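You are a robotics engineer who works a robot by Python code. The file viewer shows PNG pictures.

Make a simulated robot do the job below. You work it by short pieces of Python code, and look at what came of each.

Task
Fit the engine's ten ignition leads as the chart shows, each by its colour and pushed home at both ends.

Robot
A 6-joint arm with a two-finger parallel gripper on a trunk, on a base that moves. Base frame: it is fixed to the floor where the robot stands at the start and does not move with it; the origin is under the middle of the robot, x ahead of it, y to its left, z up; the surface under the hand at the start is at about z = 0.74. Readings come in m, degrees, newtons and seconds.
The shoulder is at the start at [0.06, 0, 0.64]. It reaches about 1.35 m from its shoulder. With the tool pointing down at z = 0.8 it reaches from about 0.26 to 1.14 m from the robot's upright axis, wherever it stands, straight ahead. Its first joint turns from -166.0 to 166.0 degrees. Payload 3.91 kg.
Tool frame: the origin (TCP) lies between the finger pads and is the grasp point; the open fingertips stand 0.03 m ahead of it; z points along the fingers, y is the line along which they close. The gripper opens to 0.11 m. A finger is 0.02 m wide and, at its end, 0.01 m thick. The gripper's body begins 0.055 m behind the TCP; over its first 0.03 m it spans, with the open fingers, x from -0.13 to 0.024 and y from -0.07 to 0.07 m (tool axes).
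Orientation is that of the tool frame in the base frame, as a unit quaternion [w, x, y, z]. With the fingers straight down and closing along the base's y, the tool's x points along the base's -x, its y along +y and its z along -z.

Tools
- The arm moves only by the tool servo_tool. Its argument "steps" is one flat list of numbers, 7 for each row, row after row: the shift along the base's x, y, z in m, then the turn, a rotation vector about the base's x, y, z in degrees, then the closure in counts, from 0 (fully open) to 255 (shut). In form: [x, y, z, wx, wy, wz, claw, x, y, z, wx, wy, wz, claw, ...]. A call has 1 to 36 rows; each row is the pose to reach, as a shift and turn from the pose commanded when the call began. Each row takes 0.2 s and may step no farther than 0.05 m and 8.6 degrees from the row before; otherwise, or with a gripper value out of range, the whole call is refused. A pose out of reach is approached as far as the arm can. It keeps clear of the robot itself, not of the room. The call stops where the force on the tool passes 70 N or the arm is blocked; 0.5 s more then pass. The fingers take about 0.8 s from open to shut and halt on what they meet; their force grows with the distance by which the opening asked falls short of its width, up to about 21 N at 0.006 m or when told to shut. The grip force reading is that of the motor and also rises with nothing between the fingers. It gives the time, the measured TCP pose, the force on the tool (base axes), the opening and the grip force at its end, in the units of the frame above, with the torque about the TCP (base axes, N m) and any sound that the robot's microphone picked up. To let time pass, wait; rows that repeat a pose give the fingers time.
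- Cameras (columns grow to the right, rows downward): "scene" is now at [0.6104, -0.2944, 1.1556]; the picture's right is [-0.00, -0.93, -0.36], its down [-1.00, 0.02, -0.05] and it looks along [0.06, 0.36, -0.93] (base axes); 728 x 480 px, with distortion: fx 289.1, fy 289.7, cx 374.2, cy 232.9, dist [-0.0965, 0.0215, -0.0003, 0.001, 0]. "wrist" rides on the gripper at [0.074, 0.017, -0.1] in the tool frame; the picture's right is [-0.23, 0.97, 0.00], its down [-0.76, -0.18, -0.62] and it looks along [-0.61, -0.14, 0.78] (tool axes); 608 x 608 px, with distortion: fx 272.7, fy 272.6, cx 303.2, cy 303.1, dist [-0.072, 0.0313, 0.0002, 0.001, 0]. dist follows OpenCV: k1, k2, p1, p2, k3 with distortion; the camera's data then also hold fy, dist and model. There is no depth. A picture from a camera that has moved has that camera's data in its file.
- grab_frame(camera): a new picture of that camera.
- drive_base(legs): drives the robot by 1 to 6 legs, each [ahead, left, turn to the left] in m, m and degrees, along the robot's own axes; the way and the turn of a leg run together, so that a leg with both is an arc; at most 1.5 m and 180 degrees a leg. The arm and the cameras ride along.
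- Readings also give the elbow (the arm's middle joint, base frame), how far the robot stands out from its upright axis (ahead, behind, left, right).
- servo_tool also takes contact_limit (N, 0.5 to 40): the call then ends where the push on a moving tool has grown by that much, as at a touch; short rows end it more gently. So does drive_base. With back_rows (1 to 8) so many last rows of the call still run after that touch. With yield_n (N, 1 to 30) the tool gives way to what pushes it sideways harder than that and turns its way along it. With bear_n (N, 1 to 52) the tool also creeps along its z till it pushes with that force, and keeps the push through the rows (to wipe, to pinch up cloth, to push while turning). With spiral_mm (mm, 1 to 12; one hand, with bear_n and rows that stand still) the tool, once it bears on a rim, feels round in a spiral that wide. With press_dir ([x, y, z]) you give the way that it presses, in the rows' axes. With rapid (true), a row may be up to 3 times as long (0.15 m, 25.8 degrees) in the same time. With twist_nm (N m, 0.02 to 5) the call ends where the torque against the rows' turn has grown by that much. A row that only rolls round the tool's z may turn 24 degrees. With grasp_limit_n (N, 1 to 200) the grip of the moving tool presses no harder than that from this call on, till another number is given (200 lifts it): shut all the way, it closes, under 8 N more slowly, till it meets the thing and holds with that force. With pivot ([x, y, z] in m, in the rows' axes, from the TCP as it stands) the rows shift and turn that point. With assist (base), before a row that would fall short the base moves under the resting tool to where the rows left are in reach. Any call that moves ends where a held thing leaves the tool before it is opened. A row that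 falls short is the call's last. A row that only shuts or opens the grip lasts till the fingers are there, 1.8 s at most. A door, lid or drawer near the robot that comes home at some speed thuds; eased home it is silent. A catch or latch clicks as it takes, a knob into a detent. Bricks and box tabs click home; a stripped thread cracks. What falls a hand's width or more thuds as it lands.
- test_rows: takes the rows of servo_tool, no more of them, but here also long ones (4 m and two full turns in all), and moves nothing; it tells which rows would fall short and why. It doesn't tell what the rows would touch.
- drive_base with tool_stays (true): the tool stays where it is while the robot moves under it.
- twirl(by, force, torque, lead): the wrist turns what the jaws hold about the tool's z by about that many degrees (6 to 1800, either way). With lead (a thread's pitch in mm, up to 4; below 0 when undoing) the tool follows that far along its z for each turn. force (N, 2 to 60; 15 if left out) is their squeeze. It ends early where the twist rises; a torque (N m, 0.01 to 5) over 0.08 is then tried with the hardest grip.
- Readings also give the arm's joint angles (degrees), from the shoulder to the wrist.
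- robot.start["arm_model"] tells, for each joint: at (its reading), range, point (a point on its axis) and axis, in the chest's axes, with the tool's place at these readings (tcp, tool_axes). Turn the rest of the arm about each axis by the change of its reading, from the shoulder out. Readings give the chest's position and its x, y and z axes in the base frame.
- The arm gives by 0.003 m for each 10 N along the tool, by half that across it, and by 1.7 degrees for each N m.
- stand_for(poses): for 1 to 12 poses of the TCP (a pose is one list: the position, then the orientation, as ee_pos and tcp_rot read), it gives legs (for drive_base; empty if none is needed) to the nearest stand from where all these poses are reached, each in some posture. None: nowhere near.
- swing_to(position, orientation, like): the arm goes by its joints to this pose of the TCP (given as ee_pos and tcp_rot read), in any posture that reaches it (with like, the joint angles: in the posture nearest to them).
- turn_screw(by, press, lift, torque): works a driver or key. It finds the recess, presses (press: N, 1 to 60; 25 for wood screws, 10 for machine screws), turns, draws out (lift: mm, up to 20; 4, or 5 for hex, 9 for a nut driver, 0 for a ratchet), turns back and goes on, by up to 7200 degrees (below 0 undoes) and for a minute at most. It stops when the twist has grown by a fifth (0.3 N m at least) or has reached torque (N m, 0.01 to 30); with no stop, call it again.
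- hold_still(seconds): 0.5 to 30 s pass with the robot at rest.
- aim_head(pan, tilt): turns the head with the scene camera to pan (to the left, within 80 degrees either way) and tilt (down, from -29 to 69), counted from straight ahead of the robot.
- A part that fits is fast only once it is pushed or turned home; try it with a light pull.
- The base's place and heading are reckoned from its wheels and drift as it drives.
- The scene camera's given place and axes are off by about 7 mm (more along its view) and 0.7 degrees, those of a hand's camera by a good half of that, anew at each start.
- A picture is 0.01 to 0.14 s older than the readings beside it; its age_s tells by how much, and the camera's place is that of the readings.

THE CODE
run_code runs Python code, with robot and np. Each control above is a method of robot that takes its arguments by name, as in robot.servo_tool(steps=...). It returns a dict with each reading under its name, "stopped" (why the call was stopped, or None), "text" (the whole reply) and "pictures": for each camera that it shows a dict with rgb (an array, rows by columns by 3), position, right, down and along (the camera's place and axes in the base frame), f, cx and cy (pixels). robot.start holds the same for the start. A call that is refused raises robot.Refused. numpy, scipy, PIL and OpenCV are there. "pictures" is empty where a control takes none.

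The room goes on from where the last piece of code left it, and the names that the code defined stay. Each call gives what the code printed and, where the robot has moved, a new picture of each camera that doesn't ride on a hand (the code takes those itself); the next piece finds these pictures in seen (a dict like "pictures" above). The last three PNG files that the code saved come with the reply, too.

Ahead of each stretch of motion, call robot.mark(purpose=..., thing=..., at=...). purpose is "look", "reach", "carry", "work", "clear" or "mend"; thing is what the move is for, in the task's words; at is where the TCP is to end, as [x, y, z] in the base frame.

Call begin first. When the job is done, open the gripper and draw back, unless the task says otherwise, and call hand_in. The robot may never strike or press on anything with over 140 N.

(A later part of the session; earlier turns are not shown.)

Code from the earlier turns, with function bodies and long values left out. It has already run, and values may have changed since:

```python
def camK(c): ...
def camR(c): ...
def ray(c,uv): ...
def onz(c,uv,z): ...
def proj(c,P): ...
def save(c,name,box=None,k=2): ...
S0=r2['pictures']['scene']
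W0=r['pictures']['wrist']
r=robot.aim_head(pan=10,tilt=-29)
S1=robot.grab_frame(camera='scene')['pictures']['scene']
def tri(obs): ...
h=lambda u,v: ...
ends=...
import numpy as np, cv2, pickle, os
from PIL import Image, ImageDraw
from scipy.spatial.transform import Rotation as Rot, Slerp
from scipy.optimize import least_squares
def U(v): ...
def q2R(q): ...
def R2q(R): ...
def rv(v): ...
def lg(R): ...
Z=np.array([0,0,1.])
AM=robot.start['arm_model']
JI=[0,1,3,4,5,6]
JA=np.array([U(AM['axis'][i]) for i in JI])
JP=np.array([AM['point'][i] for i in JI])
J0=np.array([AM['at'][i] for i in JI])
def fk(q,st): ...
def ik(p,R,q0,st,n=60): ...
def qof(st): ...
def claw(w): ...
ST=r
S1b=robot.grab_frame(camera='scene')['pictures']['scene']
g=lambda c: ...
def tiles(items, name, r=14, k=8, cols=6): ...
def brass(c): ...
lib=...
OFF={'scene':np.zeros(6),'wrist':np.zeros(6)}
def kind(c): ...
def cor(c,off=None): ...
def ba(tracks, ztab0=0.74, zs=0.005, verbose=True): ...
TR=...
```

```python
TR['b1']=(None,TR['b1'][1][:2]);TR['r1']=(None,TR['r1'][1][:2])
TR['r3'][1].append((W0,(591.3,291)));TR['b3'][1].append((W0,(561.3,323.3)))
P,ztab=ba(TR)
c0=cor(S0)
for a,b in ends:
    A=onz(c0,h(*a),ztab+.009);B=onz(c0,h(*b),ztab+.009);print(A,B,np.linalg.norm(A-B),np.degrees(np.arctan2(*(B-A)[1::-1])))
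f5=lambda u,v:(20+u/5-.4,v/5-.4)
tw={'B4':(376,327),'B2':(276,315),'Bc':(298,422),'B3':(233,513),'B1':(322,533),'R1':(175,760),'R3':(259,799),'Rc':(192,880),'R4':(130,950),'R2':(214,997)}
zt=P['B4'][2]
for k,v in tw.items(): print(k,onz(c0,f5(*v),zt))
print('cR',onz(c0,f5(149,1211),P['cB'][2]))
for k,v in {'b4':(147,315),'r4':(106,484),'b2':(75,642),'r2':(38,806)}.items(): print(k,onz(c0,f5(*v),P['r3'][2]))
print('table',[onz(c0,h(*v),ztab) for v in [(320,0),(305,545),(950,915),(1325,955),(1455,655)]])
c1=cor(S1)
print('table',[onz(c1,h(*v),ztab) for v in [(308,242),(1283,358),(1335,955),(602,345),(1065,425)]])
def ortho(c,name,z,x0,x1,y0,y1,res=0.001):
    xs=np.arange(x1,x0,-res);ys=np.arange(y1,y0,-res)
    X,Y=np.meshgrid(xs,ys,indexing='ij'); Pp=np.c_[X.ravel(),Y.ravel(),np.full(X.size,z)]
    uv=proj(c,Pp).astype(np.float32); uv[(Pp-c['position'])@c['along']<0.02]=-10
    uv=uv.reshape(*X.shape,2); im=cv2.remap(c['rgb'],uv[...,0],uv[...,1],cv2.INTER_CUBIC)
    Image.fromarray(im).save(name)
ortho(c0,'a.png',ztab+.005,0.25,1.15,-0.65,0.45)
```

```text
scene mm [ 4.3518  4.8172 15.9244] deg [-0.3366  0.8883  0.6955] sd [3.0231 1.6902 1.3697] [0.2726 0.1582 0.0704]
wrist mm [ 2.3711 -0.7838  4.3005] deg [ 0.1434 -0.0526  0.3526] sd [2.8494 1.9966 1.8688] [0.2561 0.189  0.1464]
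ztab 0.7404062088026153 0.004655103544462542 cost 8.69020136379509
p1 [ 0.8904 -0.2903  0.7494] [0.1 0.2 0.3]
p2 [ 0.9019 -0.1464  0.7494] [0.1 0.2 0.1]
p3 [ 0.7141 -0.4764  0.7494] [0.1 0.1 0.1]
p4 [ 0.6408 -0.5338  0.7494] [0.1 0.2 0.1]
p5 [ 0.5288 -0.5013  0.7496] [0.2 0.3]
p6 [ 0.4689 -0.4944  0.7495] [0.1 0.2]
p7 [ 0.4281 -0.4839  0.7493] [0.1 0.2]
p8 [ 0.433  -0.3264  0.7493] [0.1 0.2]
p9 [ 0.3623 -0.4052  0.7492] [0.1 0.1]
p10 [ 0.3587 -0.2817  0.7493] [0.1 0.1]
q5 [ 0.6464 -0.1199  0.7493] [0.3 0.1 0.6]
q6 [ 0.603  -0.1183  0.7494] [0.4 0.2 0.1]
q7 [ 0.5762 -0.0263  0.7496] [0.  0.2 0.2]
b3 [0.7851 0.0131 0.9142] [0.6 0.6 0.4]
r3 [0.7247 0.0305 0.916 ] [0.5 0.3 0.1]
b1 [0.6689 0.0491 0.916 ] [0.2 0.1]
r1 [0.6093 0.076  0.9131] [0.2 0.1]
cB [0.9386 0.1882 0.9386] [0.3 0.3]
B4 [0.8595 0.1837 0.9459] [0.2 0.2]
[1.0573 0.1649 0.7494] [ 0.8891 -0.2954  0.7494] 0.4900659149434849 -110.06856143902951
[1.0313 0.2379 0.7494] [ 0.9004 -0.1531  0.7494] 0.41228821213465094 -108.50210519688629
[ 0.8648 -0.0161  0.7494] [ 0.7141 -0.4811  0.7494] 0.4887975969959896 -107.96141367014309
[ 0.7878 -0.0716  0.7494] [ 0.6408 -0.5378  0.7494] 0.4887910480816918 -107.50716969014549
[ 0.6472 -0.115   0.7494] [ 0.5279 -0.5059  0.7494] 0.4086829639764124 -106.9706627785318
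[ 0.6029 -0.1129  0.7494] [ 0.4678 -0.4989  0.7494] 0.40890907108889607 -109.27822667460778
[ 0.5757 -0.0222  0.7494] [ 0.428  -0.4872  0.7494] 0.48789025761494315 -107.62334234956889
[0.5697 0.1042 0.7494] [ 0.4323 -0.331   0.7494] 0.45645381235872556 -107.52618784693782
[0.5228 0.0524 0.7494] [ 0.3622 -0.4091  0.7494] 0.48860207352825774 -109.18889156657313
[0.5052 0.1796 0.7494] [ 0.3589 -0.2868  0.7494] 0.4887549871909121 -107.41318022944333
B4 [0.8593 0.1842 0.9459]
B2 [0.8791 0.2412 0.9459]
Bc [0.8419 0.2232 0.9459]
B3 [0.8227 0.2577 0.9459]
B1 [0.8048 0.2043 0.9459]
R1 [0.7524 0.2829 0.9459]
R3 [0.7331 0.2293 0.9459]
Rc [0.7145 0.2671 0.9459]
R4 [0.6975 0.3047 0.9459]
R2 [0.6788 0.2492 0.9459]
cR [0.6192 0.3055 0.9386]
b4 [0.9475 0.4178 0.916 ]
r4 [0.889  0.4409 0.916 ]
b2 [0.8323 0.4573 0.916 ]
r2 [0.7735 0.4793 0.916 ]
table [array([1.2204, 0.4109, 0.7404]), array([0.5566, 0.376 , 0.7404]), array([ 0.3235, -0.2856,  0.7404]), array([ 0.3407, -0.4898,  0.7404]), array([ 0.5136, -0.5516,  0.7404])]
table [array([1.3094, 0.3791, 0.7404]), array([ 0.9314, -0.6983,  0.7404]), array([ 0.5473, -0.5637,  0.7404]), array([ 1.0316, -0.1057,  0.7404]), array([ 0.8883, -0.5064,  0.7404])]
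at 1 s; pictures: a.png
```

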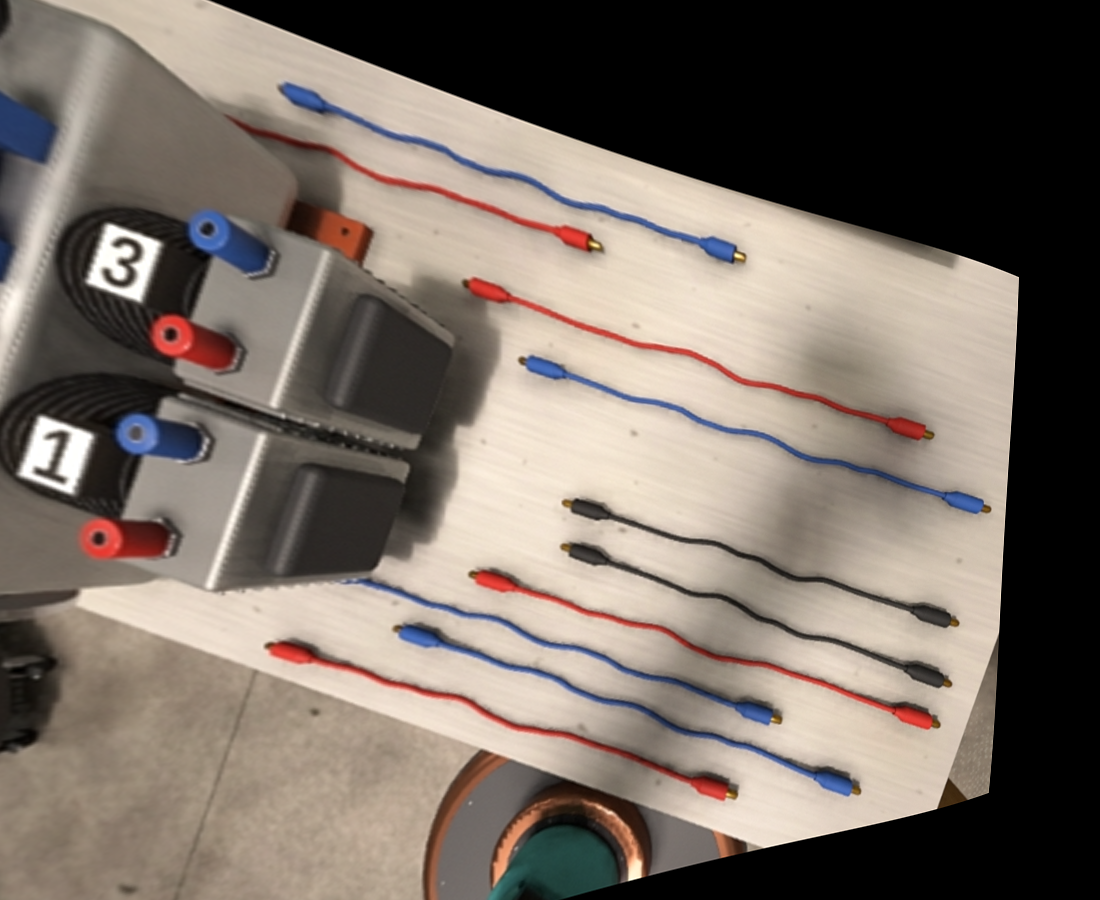

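```python
lib=r'''
PICS=[]
def upd(r):
    global ST
    ST=r; return r
def pose(st=None):
    st=st or ST; return np.array(st['ee_pos'],float), q2R(st['tcp_rot'])
def brief(r):
    print('t',r['t'],'stop',r['stopped'],'p',r['ee_pos'],'F',r['ft_force'],'T',r['ft_torque'],'w',r['gripper_width'],r['grip_force'],'q',r['joint angles'],'out',r['stands out'])
    known=('t:','ee_pos','tcp_rot','ft_force','ft_torque','gripper_width','grip_force','joint angles','elbow','robot x','stands out','chest','head pan')
    ex=[l for l in r['text'].split('\n') if l.strip() and not l.startswith(known)]
    if ex: print('  >>',' | '.join(ex))
def shot(cam='wrist'):
    c=robot.grab_frame(camera=cam)['pictures'][cam]; c['tcp']=pose(); c['w']=ST['gripper_width']; c['n']=len(PICS); PICS.append(c); return c
GW=[0.11]
def path(wps,v=0.04,w=7.0,sm=3,start=None):
    # wps: list of (p,R,width); returns smooth list of poses
    p0,R0=start or pose(); K=[(p0,R0,GW[0])]
    for x in wps: K.append((np.array(x[0],float),x[1] if x[1] is not None else K[-1][1],x[2] if len(x)>2 and x[2] is not None else K[-1][2]))
    T=[0]
    for a,b,x in zip(K[:-1],K[1:],wps):
        vv=x[3] if len(x)>3 else v
        T.append(T[-1]+max(np.linalg.norm(b[0]-a[0])/vv,np.degrees(np.linalg.norm(lg(b[1]@a[1].T)))/w,0.3))
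    n=int(np.ceil(T[-1]-1e-6)); t=np.linspace(0,T[-1],n+1)
    Pp=np.array([np.interp(t,T,[k[0][i] for k in K]) for i in range(3)]).T
    Wd=np.interp(t,T,[k[2] for k in K]); Q=Slerp(T,Rot.from_matrix([k[1] for k in K]))(np.clip(t,0,T[-1])).as_quat()
    for i in range(1,len(Q)):
        if Q[i]@Q[i-1]<0: Q[i]*=-1
    X=np.c_[Pp,Q,Wd]
    if sm>1:
        X=np.r_[[X[0]]*(sm-1),X,[X[-1]]*(sm-1)]; X=np.array([X[i:i+sm].mean(0) for i in range(len(X)-sm+1)])
    return [(x[:3],Rot.from_quat(x[3:7]).as_matrix(),x[7]) for x in X[1:]]
def rows_of(pl,base=None):
    p0,R0=base or pose()
    return [float(x) for p,R,w in pl for x in np.r_[p-p0,np.degrees(lg(R@R0.T)),claw(w)]]
def run(pl,**kw):
    base=pose(); nc=int(np.ceil(len(pl)/36)); m=int(np.ceil(len(pl)/nc))
    for i in range(0,len(pl),m):
        ch=pl[i:i+m]; r=upd(robot.servo_tool(steps=rows_of(ch,base),**kw)); GW[0]=ch[-1][2]; base=ch[-1][:2]
        if r['stopped']: break
    brief(r); return r
def go(wps,v=0.04,w=7.0,sm=3,**kw): return run(path(wps,v,w,sm),**kw)
def az(d): return np.array([np.cos(np.radians(d)),np.sin(np.radians(d)),0])
def azo(v): return np.degrees(np.arctan2(v[1],v[0]))%360
def toolR(a,n,th):
    # a: boot axis (toward pin); n: unit vector square to a, toward the hand; th: lean of the fingers toward the pin
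    a=U(a); n=U(n-a*(n@a)); t=np.radians(th)
    z=-n*np.cos(t)+a*np.sin(t); x=a*np.cos(t)+n*np.sin(t)
    return np.c_[x,np.cross(z,x),z]
def ikpath(pl,st=None,q=None):
    st=st or ST; q=qof(st) if q is None else q; out=[]
    for p,R,_ in pl:
        q,e=ik(p,R,q,st); out.append(np.r_[q,e])
    return np.array(out)
'''
open('lib3.py','w').write(lib); exec(lib)
E0=np.array([0.778,0.245,0]);e1=az(-20);e2=az(70)
for nm,p in [('L4',(0.649,-0.508,.75)),('L10',(0.366,-0.258,.75)),('L1',(0.899,-0.265,.75)),('L2',(0.91,-0.12,.75))]:
    R=toolR(az(253),Z,43); pl=path([(np.array(p)-0.0245*R[:,2],R,.04)]); Q=ikpath(pl); print(nm,np.round(Q[-1],1),np.round(fk(Q[-1,:6],ST)[2][[2,4]],2).tolist())
for nm,p in [('B4',(0.859,0.184,.968)),('b4',(0.9475,0.418,.937)),('r2',(0.7735,0.479,.937)),('b3',(0.785,0.013,.937)),('hang',(0.72,-0.06,.82))]:
  for u in (120,160,200,250):
    R=toolR(-Z,az(u),43); pl=path([(np.array(p)-0.0245*R[:,2],R,.04)]); Q=ikpath(pl); print(nm,u,np.round(Q[-1],1),np.round(fk(Q[-1,:6],ST)[2][[2,4]],2).tolist())
```

```text
L4 [ 29.4  20.1 103.4 -51.5  58.3 -73.3   0. ] [[0.27, -0.12, 1.18], [0.69, -0.36, 0.92]]
L10 [ 17.  -12.7 141.9 -50.3  62.4 -60.9   0. ] [[-0.02, 0.02, 1.23], [0.41, -0.11, 0.92]]
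L1 [  7.4  34.6  79.7 -43.3  78.6 -66.4   0. ] [[0.43, -0.05, 1.1], [0.94, -0.12, 0.92]]
L2 [ -1.9  35.   79.1 -40.4  84.5 -60.2   0. ] [[0.44, 0.01, 1.1], [0.96, 0.03, 0.92]]
B4 120 [-24.8  19.5  81.5 -48.   78.7  94.6   0. ] [[0.28, 0.1, 1.18], [0.78, 0.33, 1.12]]
B4 160 [-20.7   9.6  94.9 -42.4  44.9  63.3   0. ] [[0.19, 0.05, 1.22], [0.7, 0.24, 1.12]]
B4 200 [-11.2   6.6  98.6  13.4  28.8 -17.8   0. ] [[0.17, 0.02, 1.22], [0.7, 0.13, 1.12]]
B4 250 [ -2.1  15.   87.8  48.3  65.2 -84.4   0. ] [[0.26, 0.01, 1.2], [0.8, 0.03, 1.12]]
b4 120 [-35.1  42.5  47.3 -46.9  93.8  93.3   0. ] [[0.42, 0.25, 1.05], [0.86, 0.56, 1.09]]
b4 160 [-33.1  28.6  71.  -44.3  56.9  70.3   0. ] [[0.33, 0.18, 1.14], [0.79, 0.48, 1.09]]
b4 200 [-26.3  22.6  80.2  -9.1  30.7  12.1   0. ] [[0.3, 0.12, 1.17], [0.79, 0.36, 1.09]]
b4 250 [-17.4  28.4  71.2  44.1  56.5 -69.9   0. ] [[0.37, 0.1, 1.14], [0.89, 0.26, 1.09]]
r2 120 [-44.8  30.3  68.2 -45.2  94.8 106.3   0. ] [[0.3, 0.24, 1.13], [0.69, 0.62, 1.09]]
r2 160 [-44.   18.5  86.2 -48.6  61.1  83.2   0. ] [[0.23, 0.16, 1.19], [0.62, 0.54, 1.09]]
r2 200 [-37.2  11.3  96.  -26.   29.6  34.9   0. ] [[0.19, 0.1, 1.21], [0.62, 0.42, 1.09]]
r2 250 [-26.1  14.4  91.8  45.   45.8 -68.1   0. ] [[0.23, 0.08, 1.2], [0.72, 0.32, 1.09]]
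b3 120 [-13.9   7.8 100.4 -50.3  66.1  93.1   0. ] [[0.18, 0.03, 1.22], [0.7, 0.16, 1.09]]
b3 160 [ -7.1  -0.5 110.1 -38.1  32.7  52.7   0. ] [[0.1, 0.0, 1.23], [0.63, 0.07, 1.09]]
b3 200 [  4.4  -0.8 110.4  35.8  31.1 -48.9   0. ] [[0.1, -0.0, 1.23], [0.63, -0.04, 1.09]]
b3 250 [ 12.2   9.9  97.8  49.5  72.4 -98.1   0. ] [[0.2, -0.03, 1.22], [0.73, -0.14, 1.09]]
hang 120 [ -8.5   4.6 117.3 -57.3  53.9 102.5   0. ] [[0.15, 0.01, 1.23], [0.64, 0.09, 0.98]]
hang 160 [  0.2  -2.8 125.6 -51.   18.5  63.3   0. ] [[0.08, -0.0, 1.23], [0.56, -0.0, 0.98]]
hang 200 [ 13.1  -1.5 124.3  58.8  27.8 -79.5   0. ] [[0.09, -0.01, 1.23], [0.56, -0.12, 0.98]]
hang 250 [  19.8    9.8  110.9   51.3   69.5 -113.4    0. ] [[0.2, -0.05, 1.22], [0.66, -0.22, 0.98]]
at 1 s; pictures: none, as the robot has not moved
```

```python
robot.mark(purpose='clear',thing='head camera, parked clear of the leads',at=[0.4953,-0.329,1.1167])
HS=[]
for pn,tl in [(-25,-14),(-50,-5),(-80,0)]:
    r=upd(robot.aim_head(pan=pn,tilt=tl)); c=shot('scene'); HS.append(c)
    print(r['head pan, tilt'],r['stands out'],c['position'],c['along'],r['ft_force'],r['ft_torque'],r['stopped'])
save(HS[0],'a.png',k=1);save(shot('wrist'),'b.png',k=1)
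```

```text
[-24.9, -14.0] [0.641, 0.305, 0.305, 0.399] [ 0.6278 -0.3666  1.1645] [ 0.2397 -0.4075 -0.8812] [-0.3, -0.5, -0.2] [0.03, -0.03, 0.03] None
[-50.1, -4.9] [0.629, 0.305, 0.305, 0.417] [ 0.6133 -0.4023  1.184 ] [ 0.0851 -0.7627 -0.6411] [-0.4, -0.5, -0.2] [0.04, -0.01, 0.0] None
[-80.1, 0.0] [0.622, 0.305, 0.305, 0.42] [ 0.605  -0.4258  1.2285] [-0.0004 -0.9847 -0.1742] [-0.2, 0.0, 0.9] [0.01, 0.03, 0.0] None
at 5 s; pictures: scene, a.png, b.png
```

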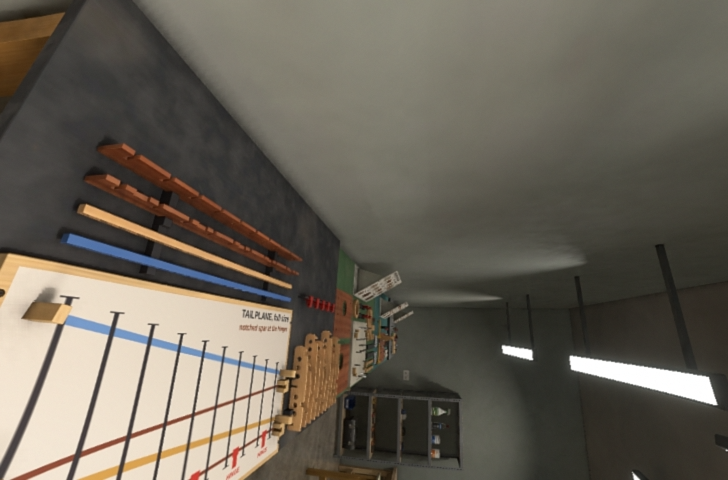

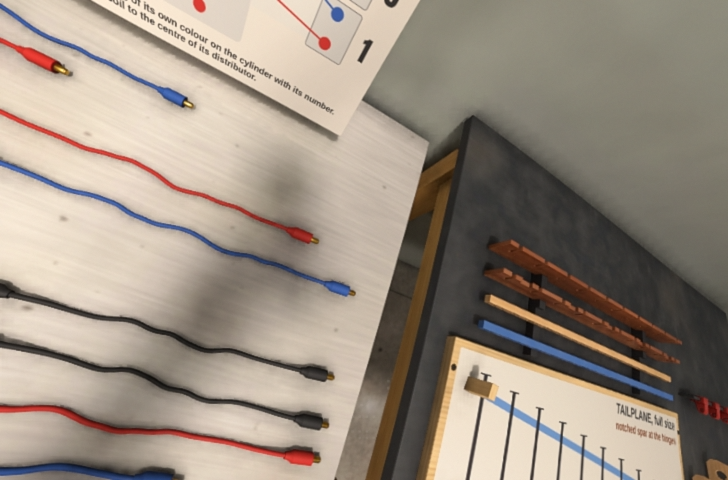

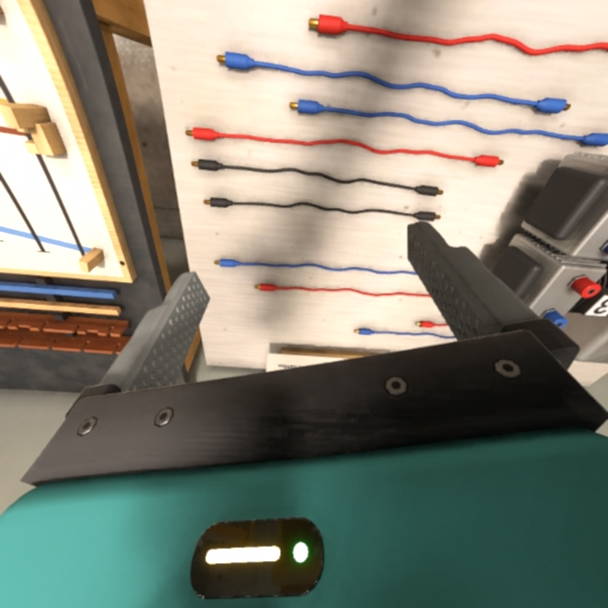

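```python
GP=np.array([-0.004,0,0.0245])   # grasp point in tool axes
R=toolR(az(253),Z,38); g=np.array([0.649,-0.507,0.7494]); pg=g-R@GP
robot.mark(purpose='reach',thing='blue lead, first end',at=pg.tolist())
p0,R0=pose()
r=go([(pg+[0,0,0.075],R,0.045)])
W1=shot(); S2=shot('scene'); print(S2['position'],S2['along'])
save(W1,'a.png',k=1.5)
```

```text
t 9.7 stop None p [0.6515, -0.4952, 0.8466] F [0.7, 0.7, -0.7] T [-0.01, -0.02, 0.0] w 0.0448 0.0 q [30.8, 16.1, 0.0, 98.3, -42.1, 62.2, -84.4] out [0.793, 0.305, 0.305, 0.528]
  >> joints allow a turn about the tool's z of: [250.0, -80.0]
[ 0.7893 -0.3733  0.8692] [ 0.9117 -0.3895 -0.131 ]
at 10 s; pictures: scene, a.png
```

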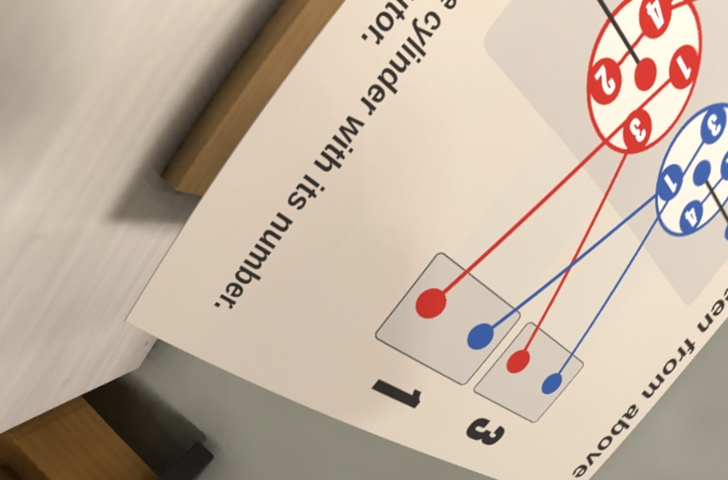

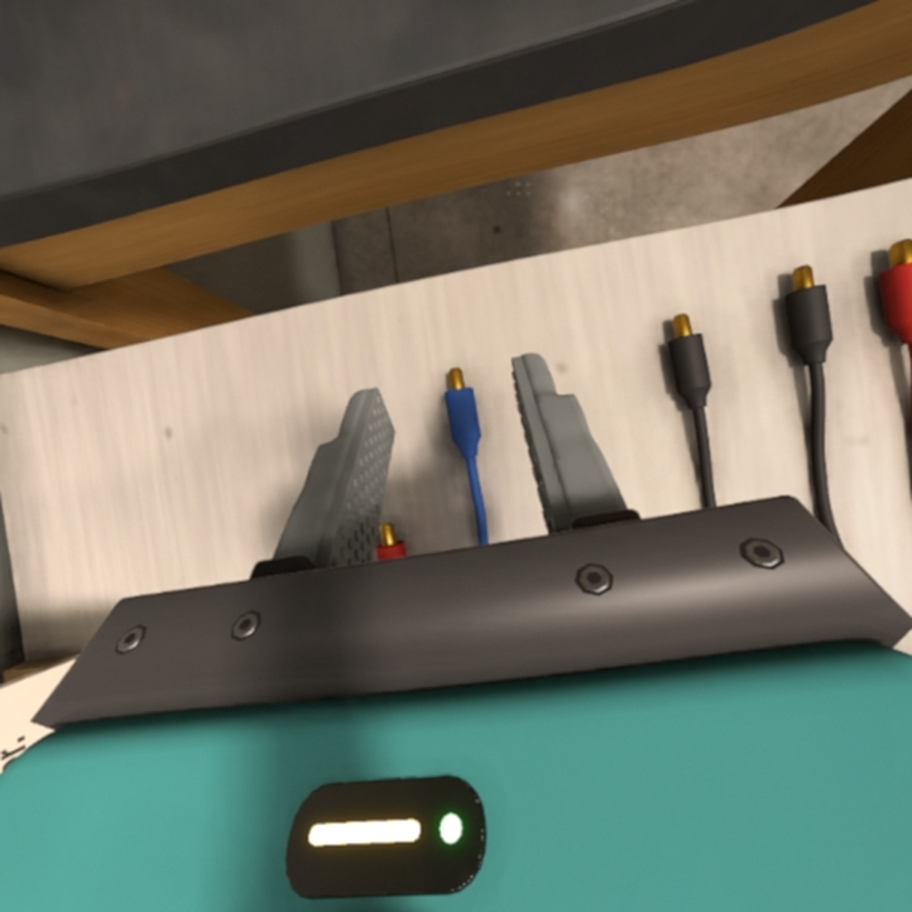

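```python
for c in (W1,HS[0]): print([(a.tolist(),int(b)) for a,b in brass(c) if b<200]);print()
for k in ['p1','p2','p3','p4','p5','p6','p7']: print(k,proj(cor(W1),P[k]),proj(cor(HS[0]),P[k]))
save(W1,'a.png',(220,215,420,385),6)
print('chart corner',tri([(cor(S1),h(1088,416)),(cor(S2),(127,320)),(cor(HS[0]),(340,135))]))
print('bench corner',tri([(cor(S1),h(1407,258)),(cor(HS[0]),(472,116))]))
```

```text
[([453.8, 217.7], 172), ([303.5, 251.8], 111), ([257.9, 355.7], 152)]

[([61.0, 69.4], 96), ([188.0, 104.0], 38), ([314.7, 240.4], 33), ([352.2, 292.9], 19), ([329.8, 376.5], 36), ([576.1, 381.4], 10), ([626.4, 398.4], 168), ([491.8, 393.9], 8), ([324.6, 424.4], 40), ([316.6, 459.0], 40), ([433.1, 462.1], 8)]

p1 [193.8484 610.4369] [189.2664 104.8835]
p2 [248.2582 817.7443] [62.3054 70.2248]
p3 [263.2338 348.5895] [314.9876 240.7488]
p4 [308.6409 244.8211] [352.1121 292.8559]
p5 [458.3096 210.6857] [330.0353 376.139 ]
p6 [538.9165 178.4304] [324.8462 423.8051]
p7 [605.7353 159.9756] [316.8632 458.1663]
chart corner (array([ 0.8561, -0.4919,  0.8084]), [array([-0.5, -0.7]), array([-5.7,  1.2]), array([ 0.2, -0.5])])
bench corner (array([ 0.9267, -0.7093,  0.8492]), [array([-0.1,  0.2]), array([ 0.1, -0.1])])
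at 10 s; pictures: a.png
```

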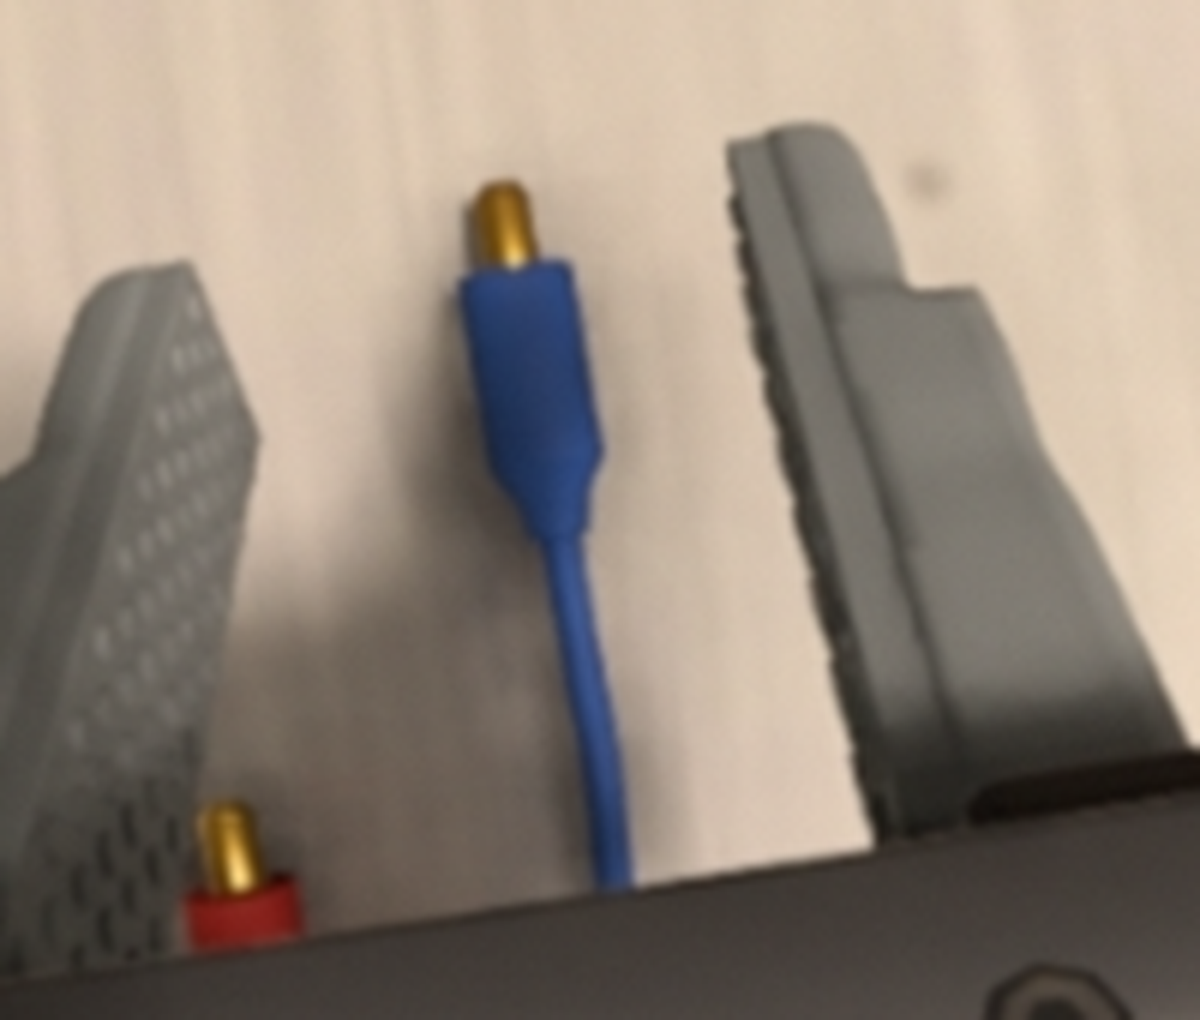

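```python
for k,uv in {'p1':(188.6,104.3),'p2':(61.6,69.7),'p3':(314.7,240.4),'p4':(352.2,292.9),'p5':(329.8,376.5),'p6':(324.6,424.4),'p7':(316.6,459.0)}.items(): TR[k][1].append((HS[0],uv))
for k,uv in {'p3':(257.9,355.7),'p4':(303.5,251.8),'p5':(453.8,217.7),'p6':(535.0,185.5)}.items(): TR[k][1].append((W1,uv))
TR['chart']=(None,[(S1,h(1088,416)),(S2,(127,320)),(HS[0],(340,135))])
P,ztab=ba(TR)
print(W1['position'],W1['tcp'], (W1['position']-W1['tcp'][0])@W1['tcp'][1])
print(ST['text'])
```

```text
scene mm [ 1.6984  3.7432 16.7953] deg [-0.3234  0.6976  0.7217] sd [0.6318 0.6745 0.4981] [0.0845 0.0957 0.0411]
wrist mm [ 7.3262 -2.2257  4.1908] deg [-0.0814 -0.0686  0.3365] sd [1.3003 1.2563 0.9033] [0.1745 0.126  0.0943]
ztab 0.7414012740739041 0.0013802575229028412 cost 14.53894015783509
p1 [ 0.8911 -0.2862  0.7504] [0.2 0.3 0.6 0.2]
p2 [ 0.9028 -0.1427  0.7502] [0.  0.5 0.3 0.4]
p3 [ 0.7154 -0.4716  0.7507] [0.6 0.1 0.1 0.2 0.5]
p4 [ 0.6422 -0.5289  0.7504] [0.4 0.4 0.1 0.3 0.2]
p5 [ 0.5304 -0.4965  0.7505] [0.3 0.3 0.1 0.1]
p6 [ 0.4705 -0.4896  0.7506] [0.1 0.3 0.3 0.1]
p7 [ 0.4299 -0.4792  0.7502] [0.1 0.1 0.2]
p8 [ 0.4346 -0.3221  0.7504] [0. 0.]
p9 [ 0.3642 -0.4005  0.7503] [0.2 0.2]
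p10 [ 0.3606 -0.2775  0.7504] [0.1 0.1]
q5 [ 0.6476 -0.1159  0.7503] [0.3 0.1 0.6]
q6 [ 0.6043 -0.1143  0.7504] [0.4 0.3 0.1]
q7 [ 0.5774 -0.0225  0.7507] [0.2 0.2 0.3]
b3 [0.7871 0.0185 0.914 ] [0.9 0.6 0.3]
r3 [0.7261 0.0354 0.9162] [0.4 0.2 0.4]
b1 [0.6698 0.0511 0.9183] [0.2 0.1]
r1 [0.6106 0.0773 0.9157] [0.1 0.1]
cB [0.9372 0.1878 0.9421] [0.2 0.2]
B4 [0.8588 0.1833 0.9493] [0.4 0.3]
chart [ 0.855  -0.4875  0.809 ] [0.7 0.1 0.1]
[ 0.6372 -0.4848  0.972 ] (array([ 0.6515, -0.4952,  0.8466]), array([[-0.2353, -0.9557, -0.1768],
       [-0.7544,  0.2943, -0.5867],
       [ 0.6127, -0.0047, -0.7903]])) [ 0.0724  0.0161 -0.1027]
t: 9.7
ee_pos: [0.6515, -0.4952, 0.8466]
tcp_rot: [-0.259, -0.561, 0.761, -0.194]
ft_force: [0.7, 0.7, -0.7]
ft_torque: [-0.01, -0.02, 0.0]
gripper_width: 0.0448
grip_force: 0.0
joint angles: [30.8, 16.1, 0.0, 98.3, -42.1, 62.2, -84.4]
elbow: [0.2394, -0.1076, 1.1951]
joints allow a turn about the tool's z of: [250.0, -80.0]
robot x, y, heading: [-0.0007, -0.0014, -0.0]
stands out: [0.793, 0.305, 0.305, 0.528]
chest position: [0.0626, -0.0018, 0.6391]
chest axes: [[1.0, 0.0, -0.0038], [0.0, 1.0, 0.0017], [0.0038, -0.0017, 1.0]]
head pan, tilt: [-80.1, 0.0]
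at 10 s; pictures: none, as the robot has not moved
```

```python
W0['tcp']=pose(robot.start); W0['w']=0.1099
def overlay(c,pts,name,box,k=5,col=(0,255,0),lines=()):
    im=Image.fromarray(c['rgb']).crop(box); im=im.resize((int(im.width*k),int(im.height*k)),Image.BICUBIC); d=ImageDraw.Draw(im)
    f=lambda uv:((uv[0]+.5-box[0])*k,(uv[1]+.5-box[1])*k)
    for i,pp in enumerate(pts):
        for uv in pp:
            x,y=f(uv); d.ellipse([x-2,y-2,x+2,y+2],fill=[(0,255,0),(255,255,0),(255,0,255),(0,255,255)][i%4])
    for L in lines: d.line([f(uv) for uv in L],fill=col)
    if name: im.save(name)
    return im
def tips(c):
    p,R=c['tcp']; return np.array([p+R@np.array([x,s*c['w']/2,0.03]) for s in(-1,1) for x in(.01,-.01)])
overlay(W1,[proj(W1,tips(W1)),proj(cor(W1),tips(W1))],'a.png',(220,215,400,320),6)
overlay(W0,[proj(W0,tips(W0)),proj(cor(W0),tips(W0))],'b.png',(150,205,460,330),4)
print(proj(cor(W1),tips(W1)),proj(cor(W0),tips(W0)))
print((W0['position']-W0['tcp'][0])@W0['tcp'][1],(W1['position']-W1['tcp'][0])@W1['tcp'][1])
print(W0['tcp'][1].T@camR(W0),W1['tcp'][1].T@camR(W1))
```

```text
[[245.4639 252.9366]
 [257.9438 283.3296]
 [329.3656 234.3508]
 [335.7782 267.5831]] [[187.9594 271.8646]
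 [204.3755 300.2925]
 [396.6934 226.4505]
 [397.7942 261.8641]]
[ 0.0733  0.0163 -0.0985] [ 0.0724  0.0161 -0.1027]
[[-0.2261 -0.7624 -0.6064]
 [ 0.9741 -0.1758 -0.1422]
 [ 0.0017 -0.6228  0.7824]] [[-0.2267 -0.7609 -0.608 ]
 [ 0.974  -0.1757 -0.1432]
 [ 0.0021 -0.6246  0.7809]]
at 10 s; pictures: a.png, b.png
```

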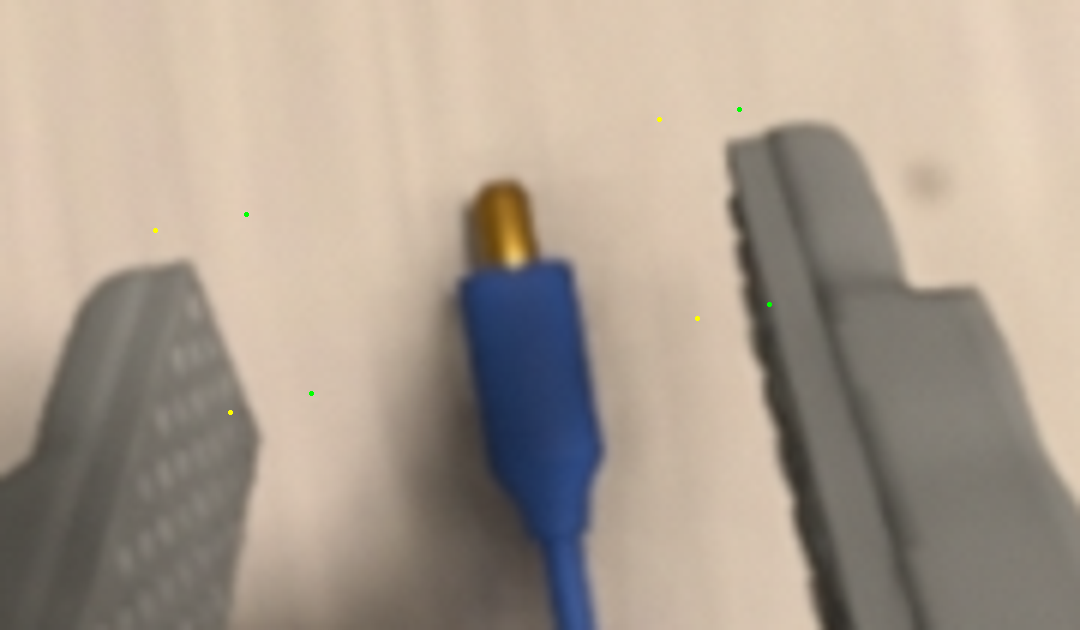

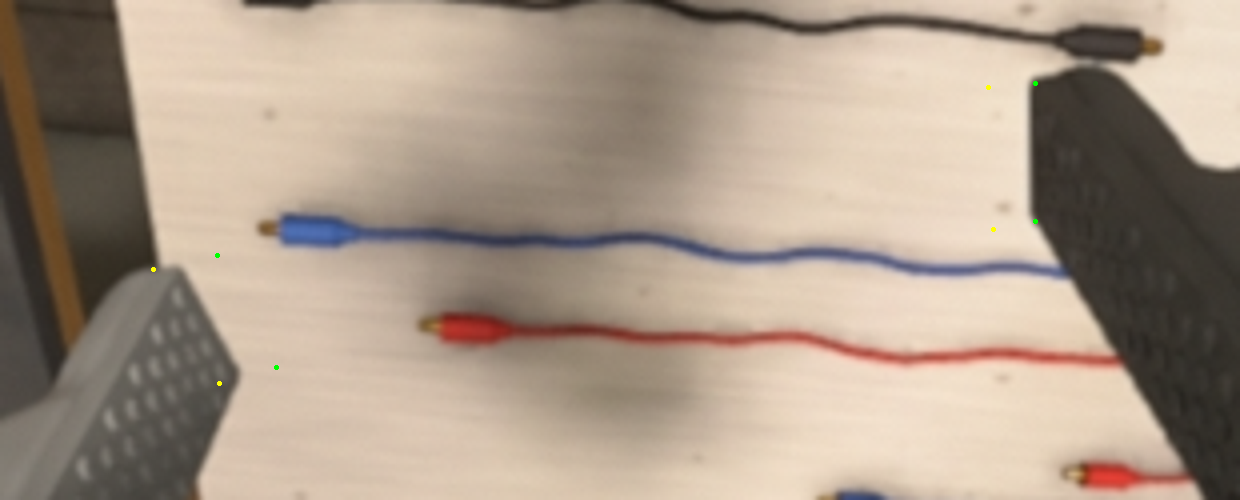

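```python
Wa=PICS[3]
for w,s in((Wa,HS[2]),(W1,S2)):
    print('scene in wrist frame',(s['position']-w['position'])@camR(w),np.degrees(lg(camR(w).T@camR(s))))
    print('scene in tool',(s['position']-s['tcp'][0])@s['tcp'][1],'wrist in tool',(w['position']-w['tcp'][0])@w['tcp'][1],s['tcp'][0])
print(fk(qof(ST),ST)[0],ST['ee_pos'],'target',pg+[0,0,.075])
print(np.degrees(lg(pose()[1]@R.T)))
print(np.degrees(lg(pose()[1]@fk(qof(ST),ST)[1].T)))
for i in range(2):
    x=robot.grab_frame(camera='wrist'); print(x['pictures']['wrist']['position'],[k for k in x])
```

```text
scene in wrist frame [-0.0685  0.1679  0.116 ] [-87.6616 -27.7835 113.2988]
scene in tool [-0.1095 -0.0966 -0.1123] wrist in tool [ 0.0734  0.0162 -0.0983] [ 0.4953 -0.329   1.1166]
scene in wrist frame [-0.0677  0.1658  0.1186] [-87.549  -27.7648 113.25  ]
scene in tool [-0.1105 -0.0959 -0.1137] wrist in tool [ 0.0724  0.0161 -0.1027] [ 0.6515 -0.4952  0.8466]
[ 0.65   -0.4938  0.8494] [0.6515, -0.4952, 0.8466] target [ 0.6525 -0.4956  0.8462]
[ 0.1231 -0.3181 -0.1134]
[ 0.0316  0.1878 -0.1302]
[ 0.6372 -0.4848  0.972 ] ['stopped', 'text', 'taken', 'pictures']
[ 0.6372 -0.4848  0.972 ] ['stopped', 'text', 'taken', 'pictures']
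at 10 s; pictures: none, as the robot has not moved
```

```python
lib=r'''
# fixed mounts on the tool
RW0=None
def head_nom(pn,tl):
    pn,tl=np.radians([pn,tl])
    al=np.array([np.sin(tl),np.sin(pn)*np.cos(tl),np.cos(pn)*np.cos(tl)])
    ri=np.array([0,-np.cos(pn),np.sin(pn)]); dn=np.cross(al,ri)
    return np.array([-0.085,0,-0.129])+0.098*al-0.0246*dn,np.c_[ri,dn,al]
def toolpose(c):
    p,R=c['tcp']
    if kind(c)=='wrist': R=camR(c)@RW0.T
    return p,R
def cor(c,off=None,d=None):
    off=off or OFF; o=off[kind(c)]; p,Rt=toolpose(c); R=camR(c)
    if kind(c)=='wrist': m=np.array([0.074,0.017,-0.1])
    else:
        Rl=Rt.T@R; m=np.array([-0.085,0,-0.129])+off['piv']+0.098*Rl[:,2]-0.0246*Rl[:,1]
    pos=Rt@m+R@o[:3]; R2=R@rv(o[3:])
    if d is None: d=DP.get(tuple(np.round(p,4)))
    if d is not None: Rd=rv(d[3:]); pos=Rd@pos+d[:3]; R2=Rd@R2
    out=dict(c); out['position']=p+pos; out['right'],out['down'],out['along']=R2.T
    return out
def wcam_tool(off=None):
    o=(off or OFF)['wrist']; R2=RW0@rv(o[3:]); c={k:W0[k] for k in('f','fy','cx','cy','dist','rgb')}
    c['position']=np.array([0.074,0.017,-0.1])+RW0@o[:3]; c['right'],c['down'],c['along']=R2.T; return c
DP={}
def ba(tracks,ztab0=0.74,zs=0.005,verbose=True,sp=0.0006,sr=0.07,extra=None):
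    names=list(tracks); P0=[]
    for n in names:
        hz,ob=tracks[n]
        P0.append(onz(cor(ob[0][0]),ob[0][1],ztab0+hz) if hz is not None else tri([(cor(c),uv) for c,uv in ob])[0])
    cams={}; keys=[]
    for i,n in enumerate(names):
        for c,uv in tracks[n][1]:
            k=tuple(np.round(c['tcp'][0],4))
            if k not in keys: keys.append(k)
            cams.setdefault(id(c),[c,[],[],keys.index(k)]); cams[id(c)][1].append(i); cams[id(c)][2].append(uv)
    sg=np.r_[.006,.006,.012,[np.radians(.6)]*3,.003,.003,.005,[np.radians(.35)]*3]; nk=len(keys); j0=19+6*nk
    def res(x):
        off={'scene':x[:6],'wrist':x[6:12],'piv':x[13:16]}; D=x[19:j0].reshape(-1,6); P=x[j0:].reshape(-1,3)
        o=[x[:12]/sg,[(x[12]-ztab0)/zs],x[13:16]/0.002,x[16:19]/0.0007,(D/np.r_[[sp]*3,[np.radians(sr)]*3]).ravel()]
        for c,ii,uv,k in cams.values(): o.append(((proj(cor(c,off,D[k]),P[ii])-np.array(uv))/0.5).ravel())
        o.append([(P[i,2]-x[12]-tracks[n][0])/0.0005 for i,n in enumerate(names) if tracks[n][0] is not None])
        wc=wcam_tool(off)
        o.append(((proj(wc,np.array([[sx*(0.01+x[16]),sy*(w/2+x[17]),0.03+x[18]] for sx,sy,w,uv in FT]))-np.array([f[3] for f in FT]))/0.7).ravel())
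        if extra: o.append(extra(dict(zip(names,P))))
        return np.concatenate(o)
    s=least_squares(res,np.r_[OFF['scene'],OFF['wrist'],ztab0,OFF['piv'],np.zeros(3+6*nk),np.ravel(P0)],loss='soft_l1',f_scale=2,x_scale=0.01,max_nfev=30)
    x=s.x; OFF['scene']=x[:6]; OFF['wrist']=x[6:12]; OFF['piv']=x[13:16]; P=dict(zip(names,x[j0:].reshape(-1,3)))
    for k,d in zip(keys,x[19:j0].reshape(-1,6)): DP[k]=d
    sd=np.sqrt(np.diag(np.linalg.pinv(s.jac.T@s.jac)))
    for k,j in(('scene',0),('wrist',6)): print(k,'mm',np.round(x[j:j+3]*1e3,1),'deg',np.round(np.degrees(x[j+3:j+6]),2),'sd',np.round(sd[j:j+3]*1e3,1),np.round(np.degrees(sd[j+3:j+6]),2))
    print('ztab',round(x[12],4),round(sd[12],4),'piv',x[13:16],'finger',x[16:19],'cost',round(s.cost,1))
    print('pose shifts',[np.round(np.r_[DP[k][:3]*1e3,np.degrees(DP[k][3:])],2).tolist() for k in keys])
    if verbose:
        for n in names: print(n,P[n],np.round([np.linalg.norm(proj(cor(c),P[n])-np.array(uv)) for c,uv in tracks[n][1]],1))
    return P,x[12]
'''
open('lib4.py','w').write(lib); exec(lib)
A=(W0['tcp'][1].T@camR(W0)+W1['tcp'][1].T@camR(W1)+Wa['tcp'][1].T@camR(Wa))/3; u_,_,v_=np.linalg.svd(A); RW0=u_@v_
S0['tcp']=pose(robot.start); S1['tcp']=HS[0]['tcp']
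OFF['piv']=np.zeros(3); OFF['wrist']=np.zeros(6)
FT=[(1,-1,.1099,(194.6,271.4)),(-1,-1,.1099,(209.4,298.4)),(1,1,.1099,(407.4,225.1)),(-1,1,.1099,(407.4,258.4)),(1,-1,.0448,(251,258.3)),(-1,-1,.0448,(262.8,287.4)),(1,1,.0448,(340.9,238.4))]
for c in [S0,S1]+HS+[S2]:
    Rt=c['tcp'][1];Rl=Rt.T@camR(c); print((c['position']-c['tcp'][0])@Rt-(np.array([-0.085,0,-0.129])+0.098*Rl[:,2]-0.0246*Rl[:,1]))
P,ztab=ba(TR)
```

```text
[-0.      0.0003  0.    ]
[ 0.0001  0.0001 -0.0003]
[ 0.0001  0.0001 -0.0001]
[ 0.0001  0.0001 -0.0001]
[ 0.0001 -0.     -0.0002]
[-0.0008  0.0006 -0.0015]
scene mm [ 3.1  2.9 18. ] deg [-0.3   0.8   0.71] sd [0.9 1.3 0.6] [0.1  0.13 0.06]
wrist mm [ 2.1 -1.6  6.6] deg [-0.    0.08  0.44] sd [0.3 0.5 1. ] [0.13 0.11 0.09]
ztab 0.7371 0.0015 piv [-0.0008 -0.0007 -0.0009] finger [-0.0005  0.0008  0.0002] cost 15.1
pose shifts [[0.32, 0.11, 0.22, 0.0, -0.02, 0.02], [0.09, 0.07, -0.13, 0.02, -0.02, -0.01], [-0.42, -0.19, -0.05, -0.01, 0.01, 0.01]]
p1 [ 0.8965 -0.2885  0.7461] [0.2 0.3 0.4 0.2]
p2 [ 0.9082 -0.1434  0.746 ] [0.2 0.3 0.1 0.1]
p3 [ 0.7187 -0.4762  0.746 ] [0.2 0.1 0.2 0.2 0.2]
p4 [ 0.6446 -0.5339  0.746 ] [0.1 0.2 0.1 0.2 0.1]
p5 [ 0.5317 -0.5012  0.7461] [0.3 0.3 0.1 0.1]
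p6 [ 0.4712 -0.4941  0.7462] [0.2 0.2 0.  0.1]
p7 [ 0.4302 -0.4836  0.746 ] [0.2 0.1 0.1]
p8 [ 0.4351 -0.3251  0.746 ] [0.2 0.2]
p9 [ 0.364  -0.4043  0.746 ] [0.2 0.1]
p10 [ 0.3603 -0.2801  0.746 ] [0.2 0.2]
q5 [ 0.6503 -0.1167  0.746 ] [0.3 0.1 0.6]
q6 [ 0.6065 -0.1151  0.746 ] [0.4 0.2 0.2]
q7 [ 0.5794 -0.0222  0.7461] [0.1 0.1 0.2]
b3 [0.7906 0.0182 0.912 ] [0.6 0.6 0.4]
r3 [0.7294 0.0356 0.9139] [0.5 0.3 0.1]
b1 [0.6729 0.0544 0.9138] [0.2 0.1]
r1 [0.6127 0.0815 0.9109] [0.2 0.1]
cB [0.9456 0.1948 0.9373] [0.2 0.2]
B4 [0.8656 0.1902 0.9446] [0.3 0.2]
chart [ 0.8596 -0.4915  0.8066] [0.2 0.  0.2]
at 10 s; pictures: none, as the robot has not moved
```

```python
lib=r'''
from scipy.ndimage import map_coordinates, gaussian_filter
DIM=dict(rb=0.008,Lb=0.027,Lt=0.011,rt=0.004,rp=0.004,Lp=0.012)
def frame(a):
    a=U(a); h=np.array([1.,0,0]) if abs(a[0])<0.8 else np.array([0,1.,0]); b=U(h-a*(h@a)); return np.c_[b,np.cross(a,b),a]
_an=np.linspace(0,2*np.pi,72,endpoint=False)
def rings(prof): return np.concatenate([np.c_[r*np.cos(_an),r*np.sin(_an),np.full(72,s)] for s,r in prof])
def parts(D):
    rp,Lp=D['rp'],D['Lp']
    return {'boot':rings([(0,D['rb']),(-D['Lb'],D['rb']),(-D['Lb']-D['Lt'],D['rt'])]),
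            'pin':rings([(0,rp),(Lp-0.003,rp),(Lp-0.001,rp*0.8),(Lp,rp*0.5)])}
def like(c,col):
    key='_L'+col
    if key not in c:
        im=gaussian_filter(c['rgb'].astype(np.float32),(0.5,0.5,0)); r,g,b=im[...,0],im[...,1],im[...,2]; s=r+g+b+40
        if col=='blue': L=np.clip(((b-r)+0.06*s)/s/0.3,0,1.3)
        elif col=='red': L=np.clip(((r-g)-0.03*s)/s/0.35,0,1.3)
        elif col=='brass': L=np.clip((np.minimum(r,1.4*g)-b-0.05*s)/s/0.3,0,1.3)
        else: L=np.clip(1.3-(s-40)/420,0,1.3)
        c[key]=L
    return c[key]
def fingermask(c,grow=0.0012):
    if kind(c)!='wrist': return np.zeros(c['rgb'].shape[:2],bool)
    wc=wcam_tool(); m=np.zeros((608,608),np.uint8); w=c['w']/2+0.0004-grow*0.5
    for s in(-1,1):
        for z0,z1,t0,t1 in[(0.03+grow,0.008,0.010,0.011),(0.008,-0.055,0.016,0.02)]:
            pts=[[x,s*y,z] for x in(-0.01-grow,0.01+grow) for z,t in((z0,t0),(z1,t1)) for y in(w,w+t+2*grow)]
            cv2.fillConvexPoly(m,cv2.convexHull(proj(wc,np.array(pts)).astype(np.int32)),1)
    cv2.fillPoly(m,[np.array([[0,500],[78,395],[530,326],[608,415],[608,608],[0,608]])],1)
    return m>0
def contour(c,X,step=2.0):
    uv=proj(c,X); hi=cv2.convexHull(uv.astype(np.float32),returnPoints=False).ravel()
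    A=uv[hi];B=np.roll(A,-1,0); L=np.linalg.norm(B-A,axis=1); cum=np.r_[0,np.cumsum(L)]
    s=np.arange(0,cum[-1],step); j=np.clip(np.searchsorted(cum,s,'right')-1,0,len(L)-1); f=(s-cum[j])/L[j]
    t=(B-A)[j]/L[j,None]; n=np.c_[t[:,1],-t[:,0]]; q=A[j]+(B-A)[j]*f[:,None]
    n*=np.sign(((q-uv.mean(0))*n).sum(1))[:,None]
    return hi[j],np.roll(hi,-1)[j],f,q,n
def edges(c,col,q,n,rng,thr=0.12):
    L=like(c,col); ts=np.arange(-rng-1,rng+1.01,0.25)
    S=q[:,None,:]+n[:,None,:]*ts[None,:,None]; v=map_coordinates(L,[S[...,1],S[...,0]],order=1,mode='nearest')
    g=(v[:,:-8]-v[:,8:]); tt=ts[4:-4]; gw=g*np.exp(-0.5*(tt/(rng*1.0))**2); k=gw.argmax(1); ar=np.arange(len(k))
    wgt=np.clip(g-0.6*g[ar,k][:,None],0,None)*(np.abs(tt[None]-tt[k][:,None])<=1.5)
    d=(wgt*tt).sum(1)/(wgt.sum(1)+1e-9); ok=(g[ar,k]>thr)&(k>0)&(k<len(tt)-1)
    return d,ok
def inside(c,X,q,m=1.0):
    hull=cv2.convexHull(proj(c,X).astype(np.float32)); return np.array([cv2.pointPolygonTest(hull,(float(a),float(b)),True)>-m for a,b in q])
def fitboot(cams,col,o,a,prior=None,dims=(),rngs=(8,5,3,2,2),name='a.png',k=6,mask=True,half=60):
    # cams: corrected cameras; o: centre of the boot's front face; a: axis toward the pin
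    D=dict(DIM); o=np.array(o,float); F=frame(a); masks=[fingermask(c) if mask else np.zeros(c['rgb'].shape[:2],bool) for c in cams]
    for rng in rngs:
        PT=parts(D); obs=[]
        for c,fm in zip(cams,masks):
            for pn,cl in(('boot',col),('pin','brass')):
                X=o+PT[pn]@F.T; i,j,f,q,n=contour(c,X,1.5); d,ok=edges(c,cl,q,n,rng)
                H,W=fm.shape; qi=np.round(q).astype(int); inb=(qi[:,0]>1)&(qi[:,0]<W-2)&(qi[:,1]>1)&(qi[:,1]<H-2); qi=np.clip(qi,0,[W-1,H-1])
                ok&=inb&~fm[qi[:,1],qi[:,0]]
                sl=PT[pn][i,2]*(1-f)+PT[pn][j,2]*f
                if pn=='pin': ok&=~inside(c,o+PT['boot']@F.T,q)&(sl>0.0005)
                else:
                    ok&=sl>-D['Lb']-D['Lt']+0.0005
                    if (c['position']-o)@F[:,2]>0: ok&=~inside(c,o+PT['pin']@F.T,q)
                obs.append((c,pn,i[ok],j[ok],f[ok],(q+n*d[:,None])[ok],n[ok]))
        def unpack(x):
            D2=dict(D)
            for kk,v in zip(dims,x[5:]): D2[kk]+=v
            return o+x[:3],F@rv([x[3]*30,x[4]*30,0]),D2
        def res(x):
            o2,F2,D2=unpack(x); PT2=parts(D2); out=[]
            for c,pn,i,j,f,e,n in obs:
                if len(i)==0: continue
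                X=o2+(PT2[pn][i]*(1-f[:,None])+PT2[pn][j]*f[:,None])@F2.T
                out.append(((proj(c,X)-e)*n).sum(1)/0.7)
            out.append(x/0.05)
            if prior: out.append(np.array(prior(o2,F2[:,2]),float).ravel())
            return np.concatenate(out)
        npr=len(np.ravel(prior(o,F[:,2]))) if prior else 0
        def loss(z):
            r=np.array([np.log1p(z),1/(1+z),-1/(1+z)**2])
            if npr: r[0,-npr:]=z[-npr:];r[1,-npr:]=1;r[2,-npr:]=0
            return r
        s=least_squares(res,np.zeros(5+len(dims)),loss=loss,f_scale=max(1,rng/2),x_scale=0.001,diff_step=None,max_nfev=15)
        o,F,D=unpack(s.x)
    cov=np.linalg.pinv(s.jac.T@s.jac); r=s.fun[:len(s.fun)-npr-len(s.x)]*0.7
    print('fit o',o,'a',F[:,2],'az %.1f el %.1f'%(azo(F[:,2]),np.degrees(np.arcsin(F[2,2]))),'n',len(r),'med %.2f'%np.median(np.abs(r)),'sd mm',np.round(np.sqrt(np.diag(cov))[:3]*1e3,1),'deg',np.round(np.degrees(np.sqrt(np.diag(cov))[3:5]*30),1),{kk:round(D[kk],4) for kk in dims})
    if name: showboot(cams,o,F[:,2],name,k,D,half)
    return o,F[:,2],D
def showboot(cams,o,a,name,k=5,D=None,half=60,extra=None):
    PT=parts(D or DIM); F=frame(a); ims=[]
    for c in cams:
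        u,v=np.round(proj(c,o-0.01*a)).astype(int); pts=[contour(c,o+PT[pn]@F.T,3)[3] for pn in PT]
        if extra is not None: pts.append(proj(c,extra))
        ims.append(overlay(c,pts,None,(u-half,v-half,u+half,v+half),k))
    out=Image.new('RGB',(sum(i.width for i in ims),ims[0].height)); x=0
    for i in ims: out.paste(i,(x,0)); x+=i.width
    out.save(name)
'''
open('lib5.py','w').write(lib); exec(lib)
c=cor(W1); f6=lambda u,v:(220+u/6-.42,215+v/6-.42)
ZB=0.746
o=onz(c,f6(515,273),ZB); b=onz(c,f6(547,460),ZB)
print(o,b,np.linalg.norm(o-b),onz(c,f6(500,182),ZB))
o,a,D=fitboot([c],'blue',o,o-b,prior=lambda o,a:[(o[2]-ZB)/0.0002,a[2]/0.005],dims=('rb','Lb','Lt','rt','rp','Lp'),rngs=(4,3,2,2),k=7,half=50)
```

```text
[ 0.6464 -0.5272  0.746 ] [ 0.6543 -0.503   0.746 ] 0.02546292237188191 [ 0.6425 -0.539   0.746 ]
fit o [ 0.6468 -0.5268  0.746 ] a [-0.309  -0.9511  0.    ] az 252.0 el 0.0 n 92 med 0.09 sd mm [0.1 0.2 0.2] deg [0.3 0.3] {'rb': np.float64(0.0073), 'Lb': np.float64(0.0244), 'Lt': np.float64(0.011), 'rt': np.float64(0.0029), 'rp': np.float64(0.0033), 'Lp': np.float64(0.0122)}
at 10 s; pictures: a.png
```

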